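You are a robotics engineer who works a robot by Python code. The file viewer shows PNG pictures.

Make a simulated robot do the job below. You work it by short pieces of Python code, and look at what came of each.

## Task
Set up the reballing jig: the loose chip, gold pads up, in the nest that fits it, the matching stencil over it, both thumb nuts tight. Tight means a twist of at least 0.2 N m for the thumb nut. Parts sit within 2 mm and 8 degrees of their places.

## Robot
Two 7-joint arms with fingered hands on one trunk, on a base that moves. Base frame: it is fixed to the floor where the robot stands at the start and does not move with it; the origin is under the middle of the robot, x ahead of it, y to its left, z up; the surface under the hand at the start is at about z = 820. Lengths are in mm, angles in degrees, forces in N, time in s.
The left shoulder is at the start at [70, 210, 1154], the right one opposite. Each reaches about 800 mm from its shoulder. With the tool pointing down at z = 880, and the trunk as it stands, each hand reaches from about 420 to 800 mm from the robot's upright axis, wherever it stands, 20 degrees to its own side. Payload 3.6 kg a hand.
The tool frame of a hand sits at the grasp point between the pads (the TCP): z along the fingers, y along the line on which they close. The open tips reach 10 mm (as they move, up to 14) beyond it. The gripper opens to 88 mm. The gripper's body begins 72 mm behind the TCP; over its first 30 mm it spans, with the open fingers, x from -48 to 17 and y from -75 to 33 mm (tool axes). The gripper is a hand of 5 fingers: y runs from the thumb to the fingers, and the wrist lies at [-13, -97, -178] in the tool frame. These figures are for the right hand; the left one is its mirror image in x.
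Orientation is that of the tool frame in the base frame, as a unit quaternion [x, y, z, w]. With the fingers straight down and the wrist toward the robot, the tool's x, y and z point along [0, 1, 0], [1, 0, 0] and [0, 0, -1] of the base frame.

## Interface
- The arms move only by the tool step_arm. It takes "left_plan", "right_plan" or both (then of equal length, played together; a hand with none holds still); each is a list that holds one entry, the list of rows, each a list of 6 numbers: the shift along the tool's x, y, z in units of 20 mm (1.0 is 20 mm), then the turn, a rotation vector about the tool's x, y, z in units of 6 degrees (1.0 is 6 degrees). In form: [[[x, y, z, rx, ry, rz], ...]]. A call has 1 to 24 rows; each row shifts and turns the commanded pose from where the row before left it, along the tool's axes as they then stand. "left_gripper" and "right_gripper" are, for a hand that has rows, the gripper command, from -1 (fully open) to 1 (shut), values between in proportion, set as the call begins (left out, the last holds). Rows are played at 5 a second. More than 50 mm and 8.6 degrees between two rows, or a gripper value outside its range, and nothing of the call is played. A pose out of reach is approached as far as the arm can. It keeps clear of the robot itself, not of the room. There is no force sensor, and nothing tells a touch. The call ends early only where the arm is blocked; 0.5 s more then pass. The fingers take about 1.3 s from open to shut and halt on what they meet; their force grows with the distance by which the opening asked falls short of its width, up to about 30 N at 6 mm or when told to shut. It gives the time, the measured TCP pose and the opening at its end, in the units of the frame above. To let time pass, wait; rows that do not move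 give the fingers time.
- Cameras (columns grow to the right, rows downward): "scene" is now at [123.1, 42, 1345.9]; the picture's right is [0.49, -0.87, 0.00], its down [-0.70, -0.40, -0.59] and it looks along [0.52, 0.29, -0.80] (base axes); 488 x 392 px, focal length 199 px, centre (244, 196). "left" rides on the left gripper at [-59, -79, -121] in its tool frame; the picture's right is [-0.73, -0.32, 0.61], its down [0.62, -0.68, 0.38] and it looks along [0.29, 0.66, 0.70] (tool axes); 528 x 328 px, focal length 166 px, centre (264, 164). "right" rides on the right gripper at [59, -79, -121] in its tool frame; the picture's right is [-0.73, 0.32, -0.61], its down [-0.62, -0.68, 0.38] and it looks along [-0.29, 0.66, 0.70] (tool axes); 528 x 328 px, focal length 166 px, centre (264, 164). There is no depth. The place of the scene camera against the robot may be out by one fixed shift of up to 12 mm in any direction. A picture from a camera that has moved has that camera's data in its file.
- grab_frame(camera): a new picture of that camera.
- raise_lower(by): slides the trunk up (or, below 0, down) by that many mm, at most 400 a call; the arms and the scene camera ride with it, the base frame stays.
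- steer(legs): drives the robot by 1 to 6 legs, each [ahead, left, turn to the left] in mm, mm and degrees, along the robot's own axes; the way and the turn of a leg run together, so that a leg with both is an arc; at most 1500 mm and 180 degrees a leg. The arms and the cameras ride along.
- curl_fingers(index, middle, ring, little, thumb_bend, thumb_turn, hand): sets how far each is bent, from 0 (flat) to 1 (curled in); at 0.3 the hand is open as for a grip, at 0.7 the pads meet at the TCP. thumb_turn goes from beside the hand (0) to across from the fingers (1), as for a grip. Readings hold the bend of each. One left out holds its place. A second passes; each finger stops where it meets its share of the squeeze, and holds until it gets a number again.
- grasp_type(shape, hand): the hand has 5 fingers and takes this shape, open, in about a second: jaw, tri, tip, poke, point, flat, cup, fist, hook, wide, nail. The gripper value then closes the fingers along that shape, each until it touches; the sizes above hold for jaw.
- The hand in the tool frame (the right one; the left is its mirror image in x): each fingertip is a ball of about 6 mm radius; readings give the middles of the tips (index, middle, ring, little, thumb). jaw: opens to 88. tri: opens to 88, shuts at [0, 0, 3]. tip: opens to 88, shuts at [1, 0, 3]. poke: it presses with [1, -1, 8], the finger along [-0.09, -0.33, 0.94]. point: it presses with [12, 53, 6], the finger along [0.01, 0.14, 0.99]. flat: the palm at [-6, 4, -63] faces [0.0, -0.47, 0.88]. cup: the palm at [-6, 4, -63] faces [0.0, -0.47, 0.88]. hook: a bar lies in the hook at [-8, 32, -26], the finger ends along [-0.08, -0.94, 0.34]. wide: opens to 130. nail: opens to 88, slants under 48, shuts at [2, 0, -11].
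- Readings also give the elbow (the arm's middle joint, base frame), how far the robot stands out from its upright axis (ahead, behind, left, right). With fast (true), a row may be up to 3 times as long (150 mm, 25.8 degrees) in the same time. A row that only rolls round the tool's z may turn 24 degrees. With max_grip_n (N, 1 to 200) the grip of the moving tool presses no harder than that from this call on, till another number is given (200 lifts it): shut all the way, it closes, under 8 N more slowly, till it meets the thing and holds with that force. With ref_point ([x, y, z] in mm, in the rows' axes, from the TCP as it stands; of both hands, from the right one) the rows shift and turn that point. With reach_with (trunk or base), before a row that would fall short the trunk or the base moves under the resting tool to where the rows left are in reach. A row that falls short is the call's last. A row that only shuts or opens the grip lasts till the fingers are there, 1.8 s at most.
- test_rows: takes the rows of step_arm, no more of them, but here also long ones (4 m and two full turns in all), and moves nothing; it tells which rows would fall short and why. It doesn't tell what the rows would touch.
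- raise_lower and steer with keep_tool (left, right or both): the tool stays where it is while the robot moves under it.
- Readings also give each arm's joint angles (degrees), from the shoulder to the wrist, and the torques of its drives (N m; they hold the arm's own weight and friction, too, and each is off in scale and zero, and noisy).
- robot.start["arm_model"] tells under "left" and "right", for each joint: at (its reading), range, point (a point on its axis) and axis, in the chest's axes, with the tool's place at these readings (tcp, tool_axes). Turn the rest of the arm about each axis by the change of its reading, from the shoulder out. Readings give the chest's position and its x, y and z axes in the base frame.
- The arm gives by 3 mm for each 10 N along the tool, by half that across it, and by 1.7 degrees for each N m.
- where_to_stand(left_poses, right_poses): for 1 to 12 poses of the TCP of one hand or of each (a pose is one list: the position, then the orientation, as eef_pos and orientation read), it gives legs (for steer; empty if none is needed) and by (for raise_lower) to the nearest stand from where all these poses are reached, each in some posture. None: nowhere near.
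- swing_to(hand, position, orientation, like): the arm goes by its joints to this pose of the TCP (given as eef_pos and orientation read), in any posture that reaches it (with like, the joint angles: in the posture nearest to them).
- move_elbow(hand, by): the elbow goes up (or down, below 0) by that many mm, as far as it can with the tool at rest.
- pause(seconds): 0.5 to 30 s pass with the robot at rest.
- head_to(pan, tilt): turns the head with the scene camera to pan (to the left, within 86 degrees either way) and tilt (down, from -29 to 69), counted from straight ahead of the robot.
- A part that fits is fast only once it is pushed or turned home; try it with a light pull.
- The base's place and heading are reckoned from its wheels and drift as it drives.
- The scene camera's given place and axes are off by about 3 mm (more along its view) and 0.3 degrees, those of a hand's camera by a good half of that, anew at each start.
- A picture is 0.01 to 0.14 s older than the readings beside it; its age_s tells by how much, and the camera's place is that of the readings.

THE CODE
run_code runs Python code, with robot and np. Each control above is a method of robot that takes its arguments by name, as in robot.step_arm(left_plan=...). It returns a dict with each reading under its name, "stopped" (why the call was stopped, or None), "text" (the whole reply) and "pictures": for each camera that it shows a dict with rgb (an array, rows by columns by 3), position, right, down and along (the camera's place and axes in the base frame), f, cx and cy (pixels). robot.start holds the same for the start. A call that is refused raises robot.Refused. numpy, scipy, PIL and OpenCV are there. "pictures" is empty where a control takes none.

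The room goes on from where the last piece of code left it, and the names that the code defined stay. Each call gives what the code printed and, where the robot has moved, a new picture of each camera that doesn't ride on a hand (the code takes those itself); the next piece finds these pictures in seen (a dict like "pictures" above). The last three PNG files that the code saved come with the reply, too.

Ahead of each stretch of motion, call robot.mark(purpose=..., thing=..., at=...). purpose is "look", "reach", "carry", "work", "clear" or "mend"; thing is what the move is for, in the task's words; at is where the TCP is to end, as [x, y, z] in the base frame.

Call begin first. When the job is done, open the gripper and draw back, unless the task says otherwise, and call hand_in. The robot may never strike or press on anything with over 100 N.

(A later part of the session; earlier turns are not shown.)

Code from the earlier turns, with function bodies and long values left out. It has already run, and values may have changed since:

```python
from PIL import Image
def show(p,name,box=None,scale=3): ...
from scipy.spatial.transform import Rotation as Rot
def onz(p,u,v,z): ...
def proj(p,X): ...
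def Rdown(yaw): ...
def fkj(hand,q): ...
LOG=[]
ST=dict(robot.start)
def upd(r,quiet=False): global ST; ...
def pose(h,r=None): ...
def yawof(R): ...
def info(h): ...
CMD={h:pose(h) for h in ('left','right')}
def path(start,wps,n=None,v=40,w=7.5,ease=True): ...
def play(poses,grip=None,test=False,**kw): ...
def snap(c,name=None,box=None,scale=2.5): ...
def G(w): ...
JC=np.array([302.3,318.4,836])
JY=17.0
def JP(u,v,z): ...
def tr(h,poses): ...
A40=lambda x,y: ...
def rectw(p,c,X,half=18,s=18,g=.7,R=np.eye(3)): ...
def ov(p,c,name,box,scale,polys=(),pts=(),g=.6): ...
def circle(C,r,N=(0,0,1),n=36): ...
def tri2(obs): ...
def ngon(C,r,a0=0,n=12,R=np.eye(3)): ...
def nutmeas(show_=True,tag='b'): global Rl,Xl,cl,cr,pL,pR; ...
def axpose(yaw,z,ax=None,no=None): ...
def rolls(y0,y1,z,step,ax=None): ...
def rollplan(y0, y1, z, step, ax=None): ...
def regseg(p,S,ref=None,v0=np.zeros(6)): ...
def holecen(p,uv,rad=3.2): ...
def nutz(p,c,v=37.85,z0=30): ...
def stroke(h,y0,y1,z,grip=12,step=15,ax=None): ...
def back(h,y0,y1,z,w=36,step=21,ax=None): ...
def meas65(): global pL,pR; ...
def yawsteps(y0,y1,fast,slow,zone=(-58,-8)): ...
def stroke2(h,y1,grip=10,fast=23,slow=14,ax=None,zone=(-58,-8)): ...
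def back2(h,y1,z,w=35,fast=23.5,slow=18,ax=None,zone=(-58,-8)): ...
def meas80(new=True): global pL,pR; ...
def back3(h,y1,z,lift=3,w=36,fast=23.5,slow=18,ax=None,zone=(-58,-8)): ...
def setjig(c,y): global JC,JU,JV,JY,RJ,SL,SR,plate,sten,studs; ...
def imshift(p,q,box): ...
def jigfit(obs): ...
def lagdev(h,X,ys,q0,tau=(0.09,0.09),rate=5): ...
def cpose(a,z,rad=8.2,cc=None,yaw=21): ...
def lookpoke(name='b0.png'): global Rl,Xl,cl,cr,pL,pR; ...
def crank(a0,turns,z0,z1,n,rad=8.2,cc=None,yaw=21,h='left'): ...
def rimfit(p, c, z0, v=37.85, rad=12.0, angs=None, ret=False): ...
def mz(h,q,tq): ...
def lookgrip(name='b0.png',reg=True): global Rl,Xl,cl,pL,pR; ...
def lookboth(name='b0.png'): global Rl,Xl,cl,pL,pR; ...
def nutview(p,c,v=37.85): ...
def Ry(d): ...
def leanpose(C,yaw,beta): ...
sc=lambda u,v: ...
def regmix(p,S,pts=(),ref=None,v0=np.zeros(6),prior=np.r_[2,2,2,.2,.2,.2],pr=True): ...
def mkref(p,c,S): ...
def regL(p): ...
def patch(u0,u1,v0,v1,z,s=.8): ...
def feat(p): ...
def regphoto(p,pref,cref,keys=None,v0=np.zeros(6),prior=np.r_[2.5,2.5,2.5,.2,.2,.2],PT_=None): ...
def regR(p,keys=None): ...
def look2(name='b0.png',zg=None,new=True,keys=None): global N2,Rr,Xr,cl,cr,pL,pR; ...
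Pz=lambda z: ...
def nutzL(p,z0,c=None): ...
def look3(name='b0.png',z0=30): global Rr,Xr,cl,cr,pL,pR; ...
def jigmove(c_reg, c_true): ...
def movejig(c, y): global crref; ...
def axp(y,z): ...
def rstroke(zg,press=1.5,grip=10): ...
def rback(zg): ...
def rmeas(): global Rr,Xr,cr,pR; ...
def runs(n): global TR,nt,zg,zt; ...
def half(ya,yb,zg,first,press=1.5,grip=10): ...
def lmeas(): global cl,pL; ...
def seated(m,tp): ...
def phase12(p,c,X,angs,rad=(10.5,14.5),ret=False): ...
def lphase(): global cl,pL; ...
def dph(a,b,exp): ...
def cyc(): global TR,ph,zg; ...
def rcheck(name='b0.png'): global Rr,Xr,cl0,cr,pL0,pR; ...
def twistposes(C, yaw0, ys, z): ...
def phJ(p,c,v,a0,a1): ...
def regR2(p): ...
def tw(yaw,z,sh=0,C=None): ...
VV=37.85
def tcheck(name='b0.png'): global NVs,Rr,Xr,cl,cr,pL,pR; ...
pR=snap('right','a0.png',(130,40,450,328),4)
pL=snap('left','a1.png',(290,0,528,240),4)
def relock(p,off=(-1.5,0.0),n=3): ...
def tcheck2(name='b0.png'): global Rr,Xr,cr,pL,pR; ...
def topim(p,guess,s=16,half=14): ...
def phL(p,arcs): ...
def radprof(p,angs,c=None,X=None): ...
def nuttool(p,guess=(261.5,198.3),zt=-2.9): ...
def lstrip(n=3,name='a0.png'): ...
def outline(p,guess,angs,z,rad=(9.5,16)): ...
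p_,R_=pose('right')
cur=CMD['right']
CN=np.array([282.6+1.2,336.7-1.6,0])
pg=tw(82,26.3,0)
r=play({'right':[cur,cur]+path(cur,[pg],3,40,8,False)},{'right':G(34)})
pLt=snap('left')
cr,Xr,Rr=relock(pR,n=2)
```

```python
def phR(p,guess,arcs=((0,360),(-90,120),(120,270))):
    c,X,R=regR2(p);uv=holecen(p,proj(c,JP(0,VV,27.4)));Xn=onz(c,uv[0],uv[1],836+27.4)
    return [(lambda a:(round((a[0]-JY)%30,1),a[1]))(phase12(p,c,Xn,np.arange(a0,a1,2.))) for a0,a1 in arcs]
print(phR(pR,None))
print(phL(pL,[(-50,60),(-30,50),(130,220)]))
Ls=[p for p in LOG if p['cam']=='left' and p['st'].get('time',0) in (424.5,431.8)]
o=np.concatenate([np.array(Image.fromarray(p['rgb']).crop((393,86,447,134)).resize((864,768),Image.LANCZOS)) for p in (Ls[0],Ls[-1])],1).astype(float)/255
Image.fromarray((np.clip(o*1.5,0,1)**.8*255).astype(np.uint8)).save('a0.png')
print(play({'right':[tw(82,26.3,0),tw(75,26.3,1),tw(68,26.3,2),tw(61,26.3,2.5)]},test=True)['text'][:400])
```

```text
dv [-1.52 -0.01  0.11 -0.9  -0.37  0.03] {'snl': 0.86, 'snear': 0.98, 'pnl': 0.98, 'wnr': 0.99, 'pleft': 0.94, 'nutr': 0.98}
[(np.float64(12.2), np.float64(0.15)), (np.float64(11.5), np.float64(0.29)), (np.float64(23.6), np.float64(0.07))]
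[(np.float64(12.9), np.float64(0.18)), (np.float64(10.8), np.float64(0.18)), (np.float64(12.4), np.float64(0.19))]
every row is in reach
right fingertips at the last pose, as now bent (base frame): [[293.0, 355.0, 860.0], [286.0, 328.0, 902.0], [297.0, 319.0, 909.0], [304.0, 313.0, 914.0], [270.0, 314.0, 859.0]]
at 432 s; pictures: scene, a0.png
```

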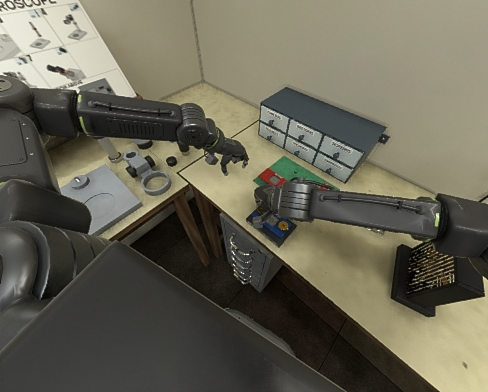

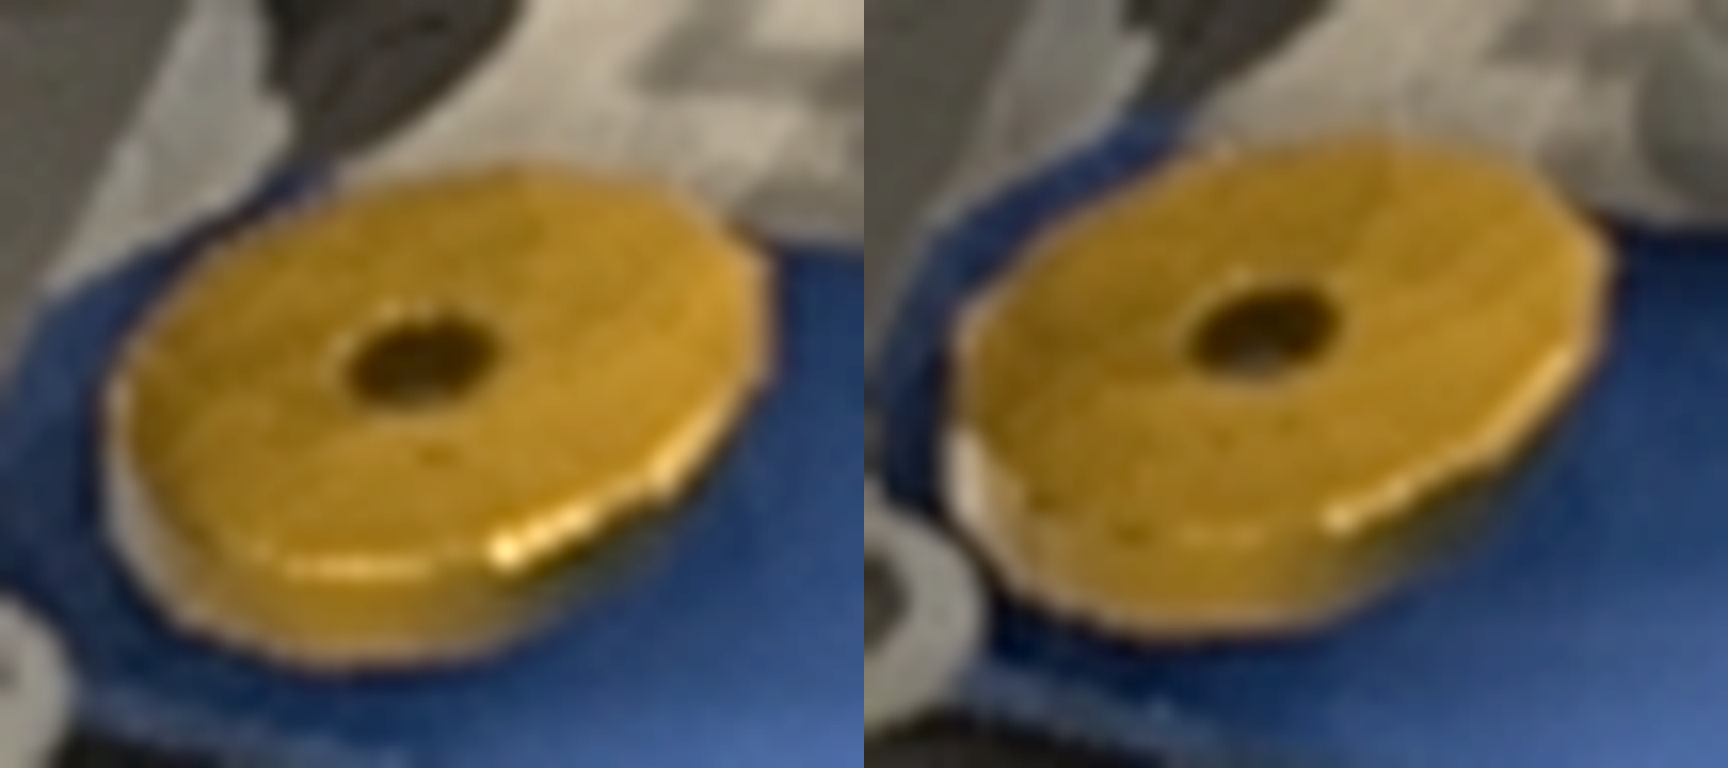

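```python
CN=CN+np.array([0.9,-0.6,0]);NX=1.0
robot.mark(purpose='work',thing='thumb nut',at=[float(x) for x in tw(61,26.0,2.5)[0]])
r=play({'right':[tw(82,26.0,0)]*4+[tw(75,26.0,1.0),tw(68,26.0,1.9),tw(61,26.0,2.5)]},{'right':G(12)},max_grip_n=30)
S1=dict(ST);m=mz('right',ST['right_joint angles'],ST['right_joint torques']);ye=yawof(pose('right')[1])-yawof(CMD['right'][1])
print(ST['time'],m,'yawerr',ye,ST['right_fingertips'],ST['right_joint torques'])
pRg=snap('right');pLg=snap('left')
if m[0]>=0.25 or ST['right_gripper_width']<14.5:
    robot.mark(purpose='clear',thing='thumb nut',at=[float(x) for x in CMD['right'][0]])
    r=play({'right':[CMD['right']]},{'right':G(36)})
    print('opened',ST['time'],mz('right',ST['right_joint angles'],ST['right_joint torques']),'yawerr',yawof(pose('right')[1])-yawof(CMD['right'][1]),ST['right_joint torques'])
    pR=snap('right');pL=snap('left')
print(nuttool(pRg),imshift(pLt,pLg,(440,150,480,185)));lstrip(3)
```

```text
right err [-1.1 -0.8  0. ] [0.19 0.23 0.29] w 19.7
433.8 (0.235, array([-0.15, -0.63,  0.59])) yawerr 0.28324089376481254 [[2.6, 15.6, 3.0], [-7.0, -1.8, -49.3], [-20.8, -4.2, -55.2], [-31.3, -5.0, -59.0], [-7.3, -13.1, 1.0]] [11.35, -0.14, 7.13, 0.78, -0.2, -0.84, 0.09]
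[-1.63  0.98 -2.9 ] (array([ 0.52, -0.56], dtype=float32), 0.991)
at 434 s; pictures: scene, a0.png
```

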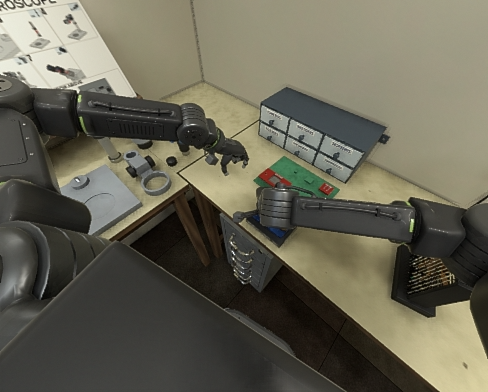

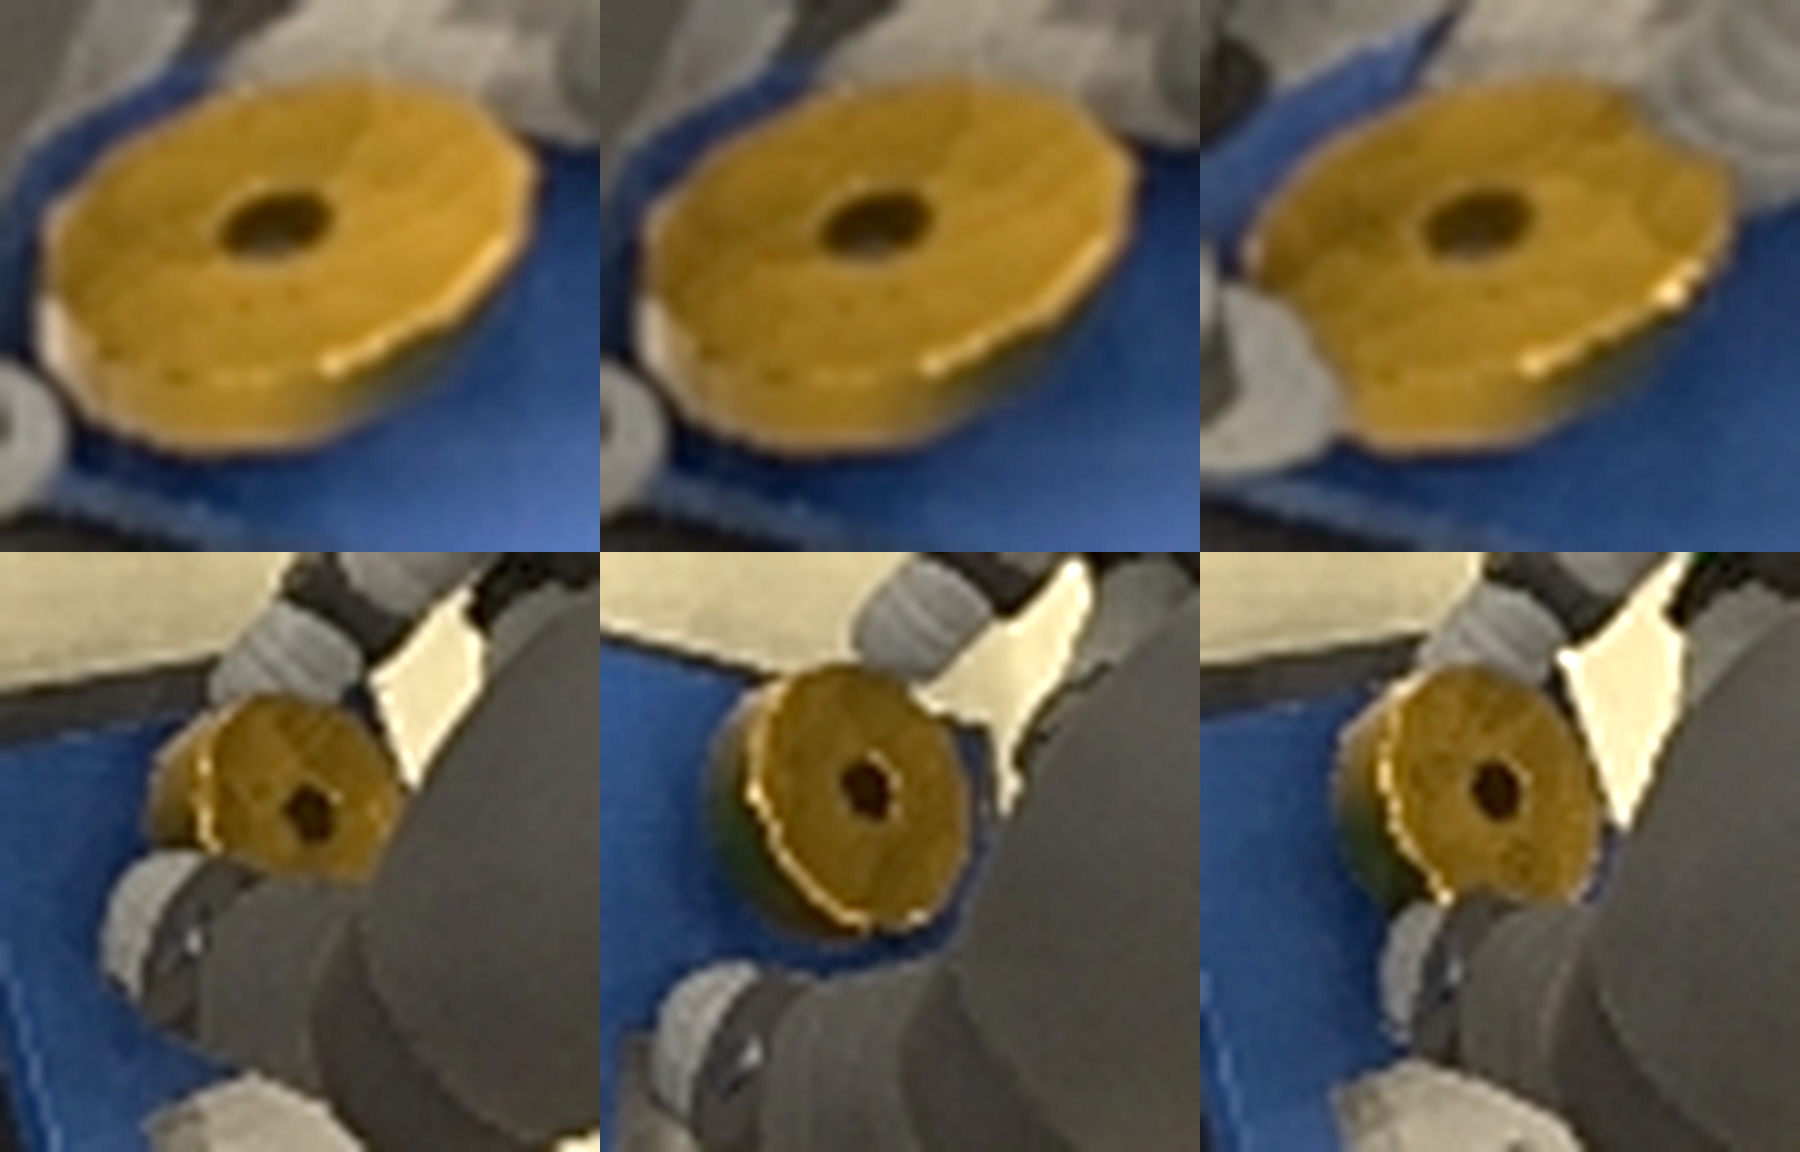

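```python
robot.mark(purpose='clear',thing='thumb nut',at=[float(x) for x in CMD['right'][0]])
r=play({'right':[CMD['right']]},{'right':G(36)})
print('opened',ST['time'],mz('right',ST['right_joint angles'],ST['right_joint torques']),'yawerr',yawof(pose('right')[1])-yawof(CMD['right'][1]),ST['right_joint torques'],ST['right_joint angles'])
print('before',S1['right_joint torques'],S1['right_joint angles'],S1['right_orientation'],ST['right_orientation'])
tcheck2();print(phR(pR,None));print(phL(pL,[(-50,60),(-30,50),(130,220)]));lstrip(3)
```

```text
right err [-1.4 -0.6 -0.3] [-0.03  0.29  0.04] w 36.2
opened 435.5 (-0.037, array([-0.47, -0.1 ,  0.05])) yawerr 0.034145264468868675 [11.46, -1.15, 7.03, 0.4, -0.46, -0.06, -0.02] [79.5, 4.0, -103.1, 105.9, 36.4, -71.7, 83.9]
before [11.35, -0.14, 7.13, 0.78, -0.2, -0.84, 0.09] [79.5, 4.0, -103.1, 105.9, 36.2, -71.4, 83.7] [0.248, 0.969, 0.018, 0.002] [0.25, 0.968, 0.016, 0.002]
dv [-0.22 -0.3  -0.86 -0.09 -0.14  0.45] {'snl': 0.98, 'snear': 0.96, 'pnl': 0.98, 'wnr': 0.95, 'pleft': 0.99, 'nutr': 0.98}
t 435.5 Mz (-0.037, array([-0.47, -0.1 ,  0.05])) Fx -0.6 yawerr 0.03 tips [[-0.4, 24.4, 2.9], [0.3, -24.1, 2.3]] bend [0.53, 0.93, 0.96, 0.96, 0.53, 1.0]
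nut in tool [-0.56  2.46 -2.88] jig yaw vs hand -0.46 left pic shift (array([ 0.14, -0.5 ], dtype=float32), 0.983)
dv [-0.22 -0.3  -0.86 -0.09 -0.14  0.45] {'snl': 0.98, 'snear': 0.96, 'pnl': 0.98, 'wnr': 0.95, 'pleft': 0.99, 'nutr': 0.98}
[(np.float64(10.5), np.float64(0.17)), (np.float64(11.7), np.float64(0.18)), (np.float64(9.0), np.float64(0.18))]
[(np.float64(9.3), np.float64(0.18)), (np.float64(7.2), np.float64(0.18)), (np.float64(9.2), np.float64(0.18))]
at 435 s; pictures: scene, b0.png, a0.png
```

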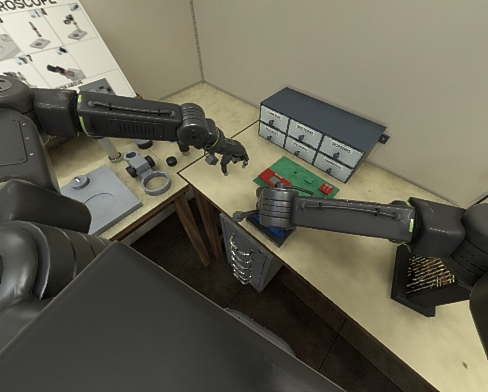

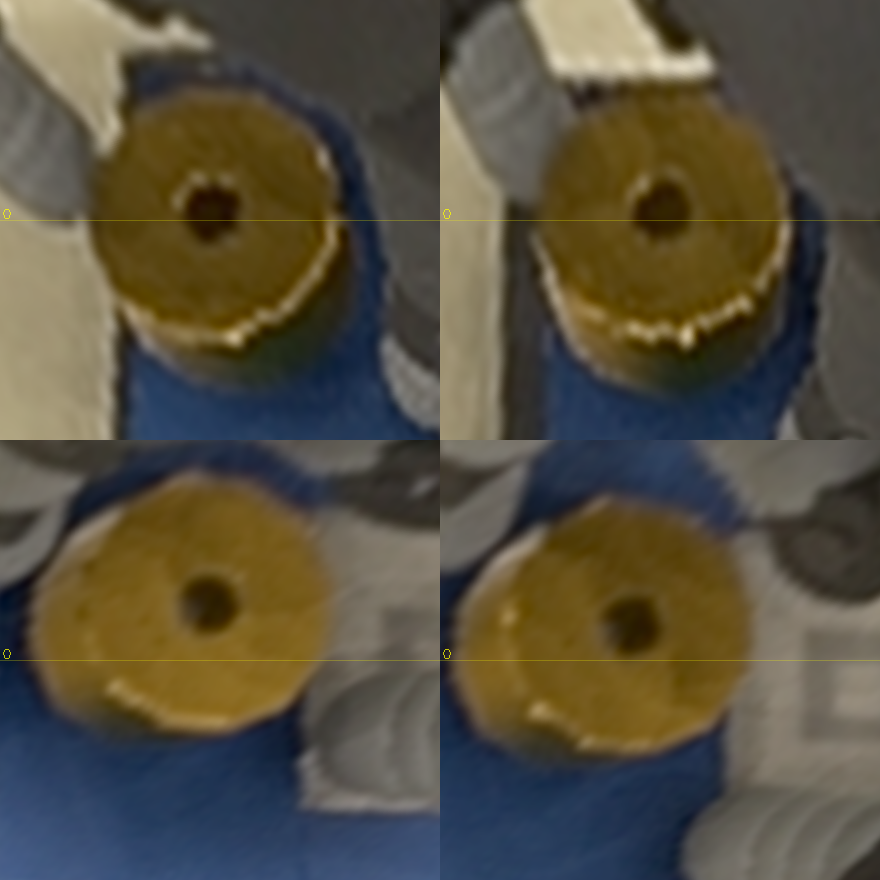

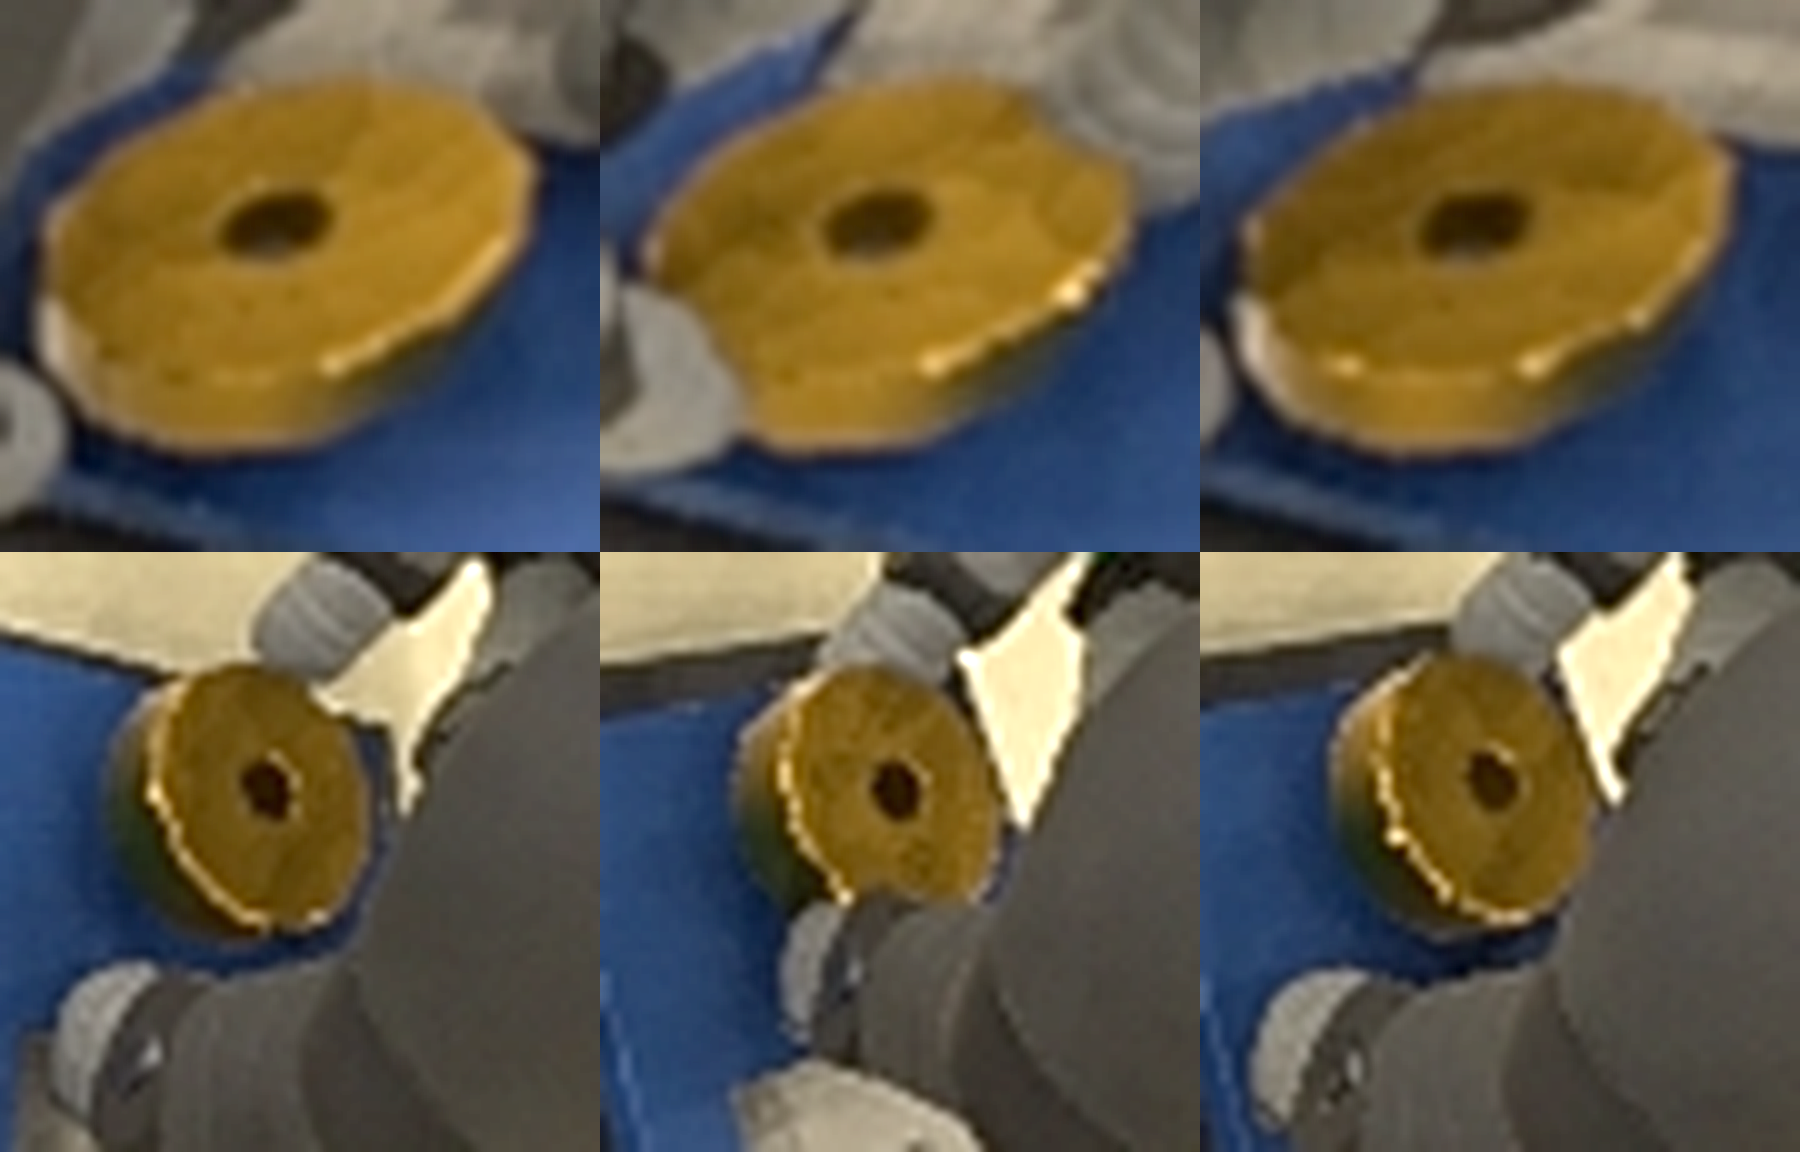

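```python
def weights(q):
    return np.array([mz('right',q,np.eye(7)[i]*10)[0]/10 for i in (4,5,6)])
def rep(Sa,Sb):
    q=Sa['right_joint angles'];w=weights(q);d=np.array(Sa['right_joint torques'])-np.array(Sb['right_joint torques'])
    print('weights',w.round(2),'dtau',d[4:].round(2),'parts',(w*d[4:]).round(3),'sum',(w@d[4:]).round(3))
    Ra=fkj('right',np.array(q,float))[1];Rb=fkj('right',np.array(Sb['right_joint angles'],float))[1]
    print('fk rot (tool)',np.degrees(Rot.from_matrix(Ra.T@Rb).as_rotvec()).round(2))
rep(S1,ST)
byT={p['st'].get('time'):p['st'] for p in LOG}
for t in (397.8,401.3,406.5,409.4,417.8,424.5,431.8,433.8,435.5):
    s=byT[t];print(t,s['right_joint angles'][4:],s['right_joint torques'][4:],weights(s['right_joint angles']).round(2),mz('right',s['right_joint angles'],s['right_joint torques'])[0])
# noise of the free readings
fr=[mz('right',s['right_joint angles'],s['right_joint torques'])[0] for t,s in byT.items() if t and t>290 and 'right_joint torques' in s and s['right_gripper_width']>33 and s['right_shape'] in('tri','tip')]
print(np.round(fr,3),np.mean(fr),np.std(fr))
```

```text
weights [ 0.05 -0.17  1.11] dtau [ 0.26 -0.78  0.11] parts [0.014 0.135 0.122] sum 0.272
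fk rot (tool) [ 0.22 -0.06  0.38]
397.8 [44.8, -48.1, 78.2] [-0.25, -0.02, -0.01] [ 0.05 -0.18  1.1 ] -0.019
401.3 [40.4, -60.2, 87.6] [-0.19, -1.29, 0.04] [ 0.07 -0.17  1.09] 0.248
406.5 [50.3, -53.9, 73.8] [-0.23, 0.14, -0.02] [ 0.03 -0.18  1.11] -0.053
409.4 [48.4, -54.3, 75.0] [-0.31, 0.01, 0.0] [ 0.03 -0.18  1.11] -0.011
417.8 [46.3, -55.9, 65.9] [-0.32, 0.06, 0.0] [-0.   -0.18  1.13] -0.01
424.5 [42.3, -54.8, 66.5] [-0.38, 0.16, -0.01] [-0.   -0.18  1.13] -0.04
431.8 [42.9, -53.4, 63.8] [-0.2, 0.17, -0.02] [-0.01 -0.18  1.13] -0.051
433.8 [36.2, -71.4, 83.7] [-0.2, -0.84, 0.09] [ 0.05 -0.17  1.11] 0.235
435.5 [36.4, -71.7, 83.9] [-0.46, -0.06, -0.02] [ 0.06 -0.17  1.11] -0.037
[-0.003  0.019 -0.042 -0.101 -0.049 -0.028 -0.053 -0.066 -0.026 -0.028
 -0.058 -0.056 -0.06  -0.019 -0.053 -0.01  -0.04  -0.051 -0.037] -0.040052631578947374 0.02575690747253009
at 435 s; pictures: none, as the robot has not moved
```

```python
cur=CMD['right'];NX=1.0
pg=tw(84,26.0,0)
robot.mark(purpose='reach',thing='thumb nut',at=[float(x) for x in pg[0]])
r=play({'right':path(cur,[pg],3,40,8.5,False)})
pR=snap('right');cr,Xr,Rr=regR2(pR);e=pose('right')[0]-CMD['right'][0];Rc=CMD['right'][1]
nt=Rr.T@(JP(0,VV,27.4)-Xr);nt2=nuttool(pR,(259.0,196),nt[2])
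print('nut in tool',nt.round(2),nt2,'in cmd frame',(nt2+Rc.T@e).round(2))
pLt=snap('left')
```

```text
right err [-0.7  0.2  0.6] [ 0.18 -0.02 -0.08] w 36.2
dv [-0.37  0.75  1.46 -1.13 -0.34 -0.11] {'snl': 0.81, 'snear': 0.98, 'pnl': 0.97, 'wnr': 0.99, 'pleft': 0.9, 'nutr': 0.98}
nut in tool [ 0.28  2.23 -1.08] [ 0.39  2.16 -1.08] in cmd frame [ 1.1   2.31 -1.68]
at 437 s; pictures: scene
```

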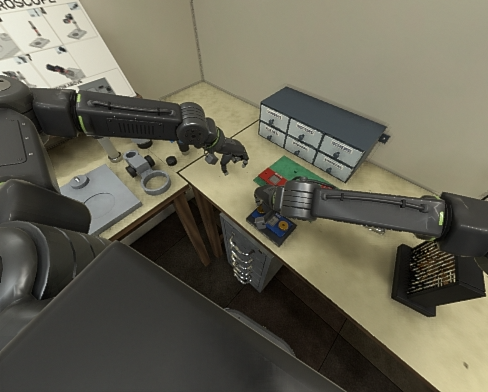

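```python
CN=CN+np.array([-0.2,1.3,0])
robot.mark(purpose='work',thing='thumb nut',at=[float(x) for x in tw(58.5,26.0,4.0)[0]])
r=play({'right':[tw(84,26.0,0)]*4+[tw(75.5,26.0,1.5),tw(67,26.0,3.0),tw(58.5,26.0,4.0)]},{'right':G(12)},max_grip_n=30)
S2=dict(ST);m=mz('right',ST['right_joint angles'],ST['right_joint torques']);ye=yawof(pose('right')[1])-yawof(CMD['right'][1])
print(ST['time'],m,'yawerr',ye,ST['right_fingertips'],ST['right_joint torques'])
pRg=snap('right');pLg=snap('left')
robot.mark(purpose='clear',thing='thumb nut',at=[float(x) for x in CMD['right'][0]])
r=play({'right':[CMD['right']]},{'right':G(38)})
print('opened',ST['time'],mz('right',ST['right_joint angles'],ST['right_joint torques']),'yawerr',yawof(pose('right')[1])-yawof(CMD['right'][1]),ST['right_joint torques'])
rep(S2,ST)
pR=snap('right');pL=snap('left')
print(nuttool(pRg),imshift(pLt,pLg,(440,150,480,185)),imshift(pLt,pL,(440,150,480,185)));lstrip(3)
print(phR(pR,None));print(phL(pL,[(-50,60),(-30,50),(130,220)]))
```

```text
right err [-0.4 -0.5  0. ] [0.26 0.   0.51] w 18.5
438.6 (0.13, array([-0.58,  0.08,  0.13])) yawerr 0.5043028147748245 [[1.8, 15.1, 1.4], [-6.8, -2.4, -48.9], [-20.3, -5.1, -54.7], [-30.9, -4.9, -59.3], [-8.1, -13.2, -0.2]] [11.89, -2.21, 7.78, 1.47, -0.51, 0.03, 0.15]
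right err [-0.5 -0.1  0.5] [ 0.19  0.16 -0.07] w 38.7
opened 440.3 (-0.003, array([-0.42, -0.12,  0.09])) yawerr -0.08007657615422659 [11.8, -0.94, 6.83, 0.5, -0.41, -0.13, 0.0]
weights [ 0.06 -0.17  1.11] dtau [-0.1   0.16  0.15] parts [-0.006 -0.027  0.166] sum 0.133
fk rot (tool) [ 0.09 -0.08  0.49]
[-3.08 -0.3  -2.9 ] (array([ 0.17, -0.01], dtype=float32), 0.981) (array([-0.06, -0.49], dtype=float32), 0.986)
dv [ 0.68 -0.38 -1.46 -0.04 -0.16  0.48] {'snl': 0.98, 'snear': 0.93, 'pnl': 0.97, 'wnr': 0.95, 'pleft': 0.99, 'nutr': 0.97}
[(np.float64(6.0), np.float64(0.14)), (np.float64(2.5), np.float64(0.04)), (np.float64(7.1), np.float64(0.26))]
[(np.float64(16.0), np.float64(0.12)), (np.float64(12.8), np.float64(0.03)), (np.float64(12.6), np.float64(0.13))]
at 440 s; pictures: scene, a0.png
```

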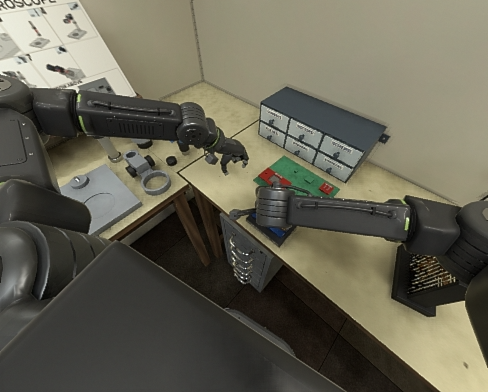

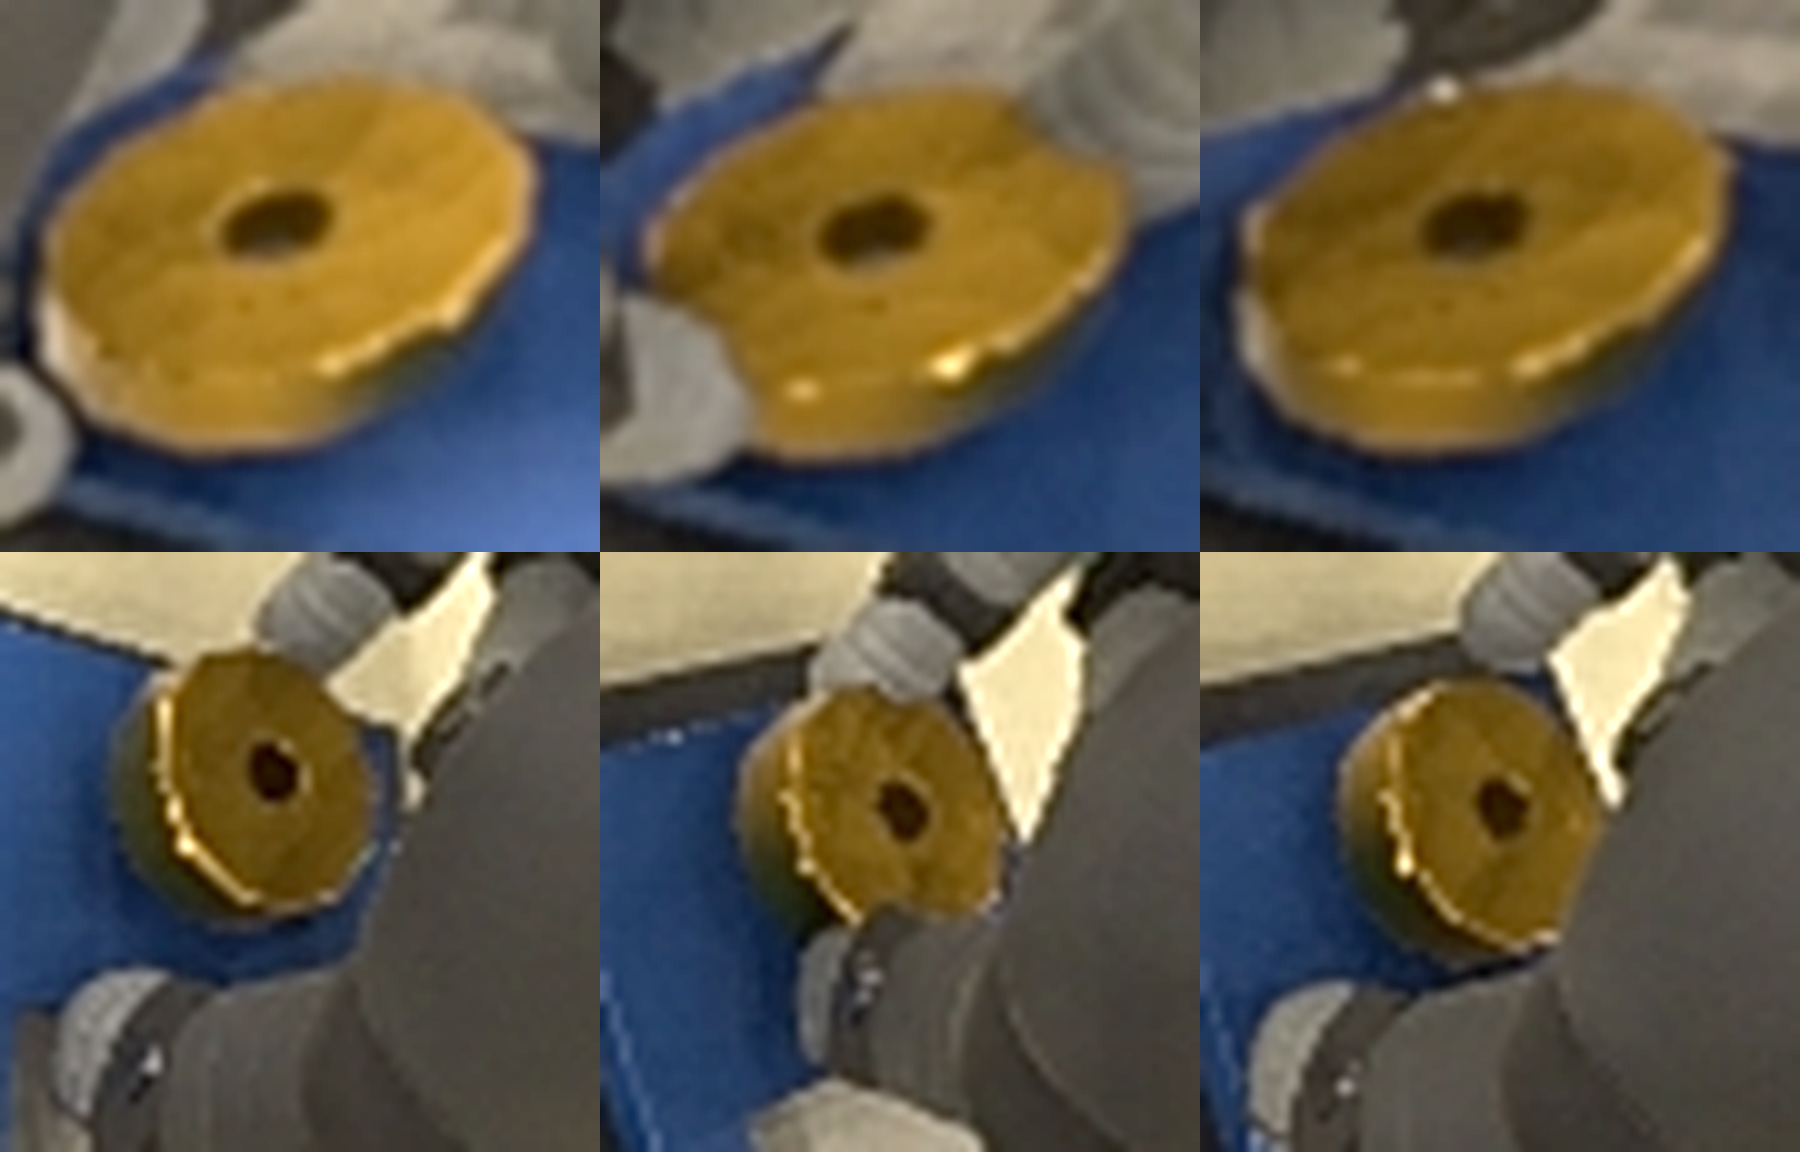

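```python
pr,Rr_=CMD['right'];pl,Rl_=CMD['left']
tgtR=(np.array([345.,205.,985.]),Rdown(55));tgtL=(np.array([265.,490.,975.]),Rl_)
psR=[(pr+[0,0,6],Rr_),(pr+[0,0,20],Rr_),(pr+[1,-2,40],Rr_),(pr+[6,-12,62],Rr_)]
psR+=[(pr+np.array(d,float),Rr_) for d in ([15,-32,82],[28,-58,99],[42,-86,112],[53,-110,119],[60,-125,122],[62,-131,123])]
n=len(psR);s=(1-np.cos(np.pi*np.arange(1,n+1)/n))/2
psL=[(pl+(tgtL[0]-pl)*k,Rl_) for k in s]
t=play({'right':psR,'left':psL},test=True);print(t['text'][:600])
```

```text
every row is in reach
left fingertips at the last pose, as now bent (base frame): [[294.0, 490.0, 972.0], [262.0, 497.0, 1015.0], [259.0, 511.0, 1021.0], [259.0, 521.0, 1028.0], [235.0, 489.0, 973.0]]
right fingertips at the last pose, as now bent (base frame): [[357.0, 227.0, 983.0], [347.0, 198.0, 1025.0], [357.0, 188.0, 1033.0], [365.0, 182.0, 1038.0], [331.0, 183.0, 981.0]]
at 440 s; pictures: scene
```

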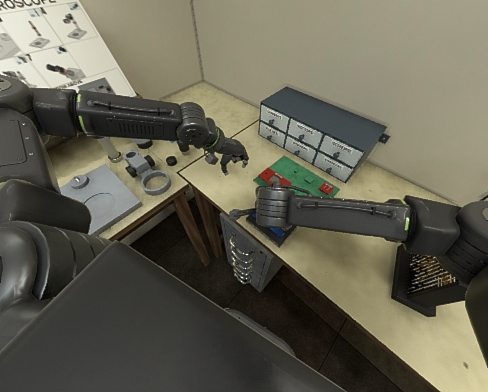

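```python
robot.mark(purpose='clear',thing='reballing jig',at=[float(x) for x in psR[-1][0]])
r=play({'right':psR,'left':psL},{'right':-1,'left':-1},max_grip_n=30)
print(r['stopped']);info('right');info('left')
pS=snap('scene','a0.png',(180,70,460,330),5);pR=snap('right','a1.png',None,3);pL=snap('left','a2.png',(264,0,528,240),5)
```

```text
right err [-1.   0.2 -0.1] [ 0.3   0.12 -0.07] w 82.4
left err [0.4 1.1 0.3] [-0.16  0.16 -0.  ] w 85.5
None
right t 442.8 pos [342.9 206.6 984.9] yaw 58.4 z [ 0.016  0.035 -0.999] w 82.4 
  q [108.4, 29.7, -106.9, 134.2, 55.2, -66.5, 87.8] elbow [463.0, -117.7, 1237.9] 
  tips [[-0.3, 49.0, 1.8], [-7.0, -3.0, -40.4], [-21.3, -6.2, -47.4], [-29.7, -7.2, -52.1], [0.6, -50.7, 1.2]] 
  tq [10.58, 0.71, 6.07, -1.65, -0.33, -0.24, -0.03] bend [0.3, 0.93, 0.95, 0.96, 0.35, 0.98] chest [2.2, 2.6, 1157.3]
left t 442.8 pos [265.4 491.1 975.3] yaw -0.0 z [-0.003 -0.003 -1.   ] w 85.5 
  q [115.1, 78.7, -118.4, 118.5, 86.0, -48.1, 10.8] elbow [-122.9, 513.4, 1181.5] 
  tips [[-0.4, 48.2, 1.8], [7.1, -3.2, -40.0], [20.6, -6.2, -45.5], [31.3, -5.5, -53.7], [0.2, -49.2, 1.3]] 
  tq [8.53, -4.45, 7.86, -0.34, -0.11, 0.32, 0.02] bend [0.31, 0.93, 0.95, 0.97, 0.33, 0.98] chest [2.2, 2.6, 1157.3]
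at 443 s; pictures: scene, a0.png, a1.png, a2.png
```

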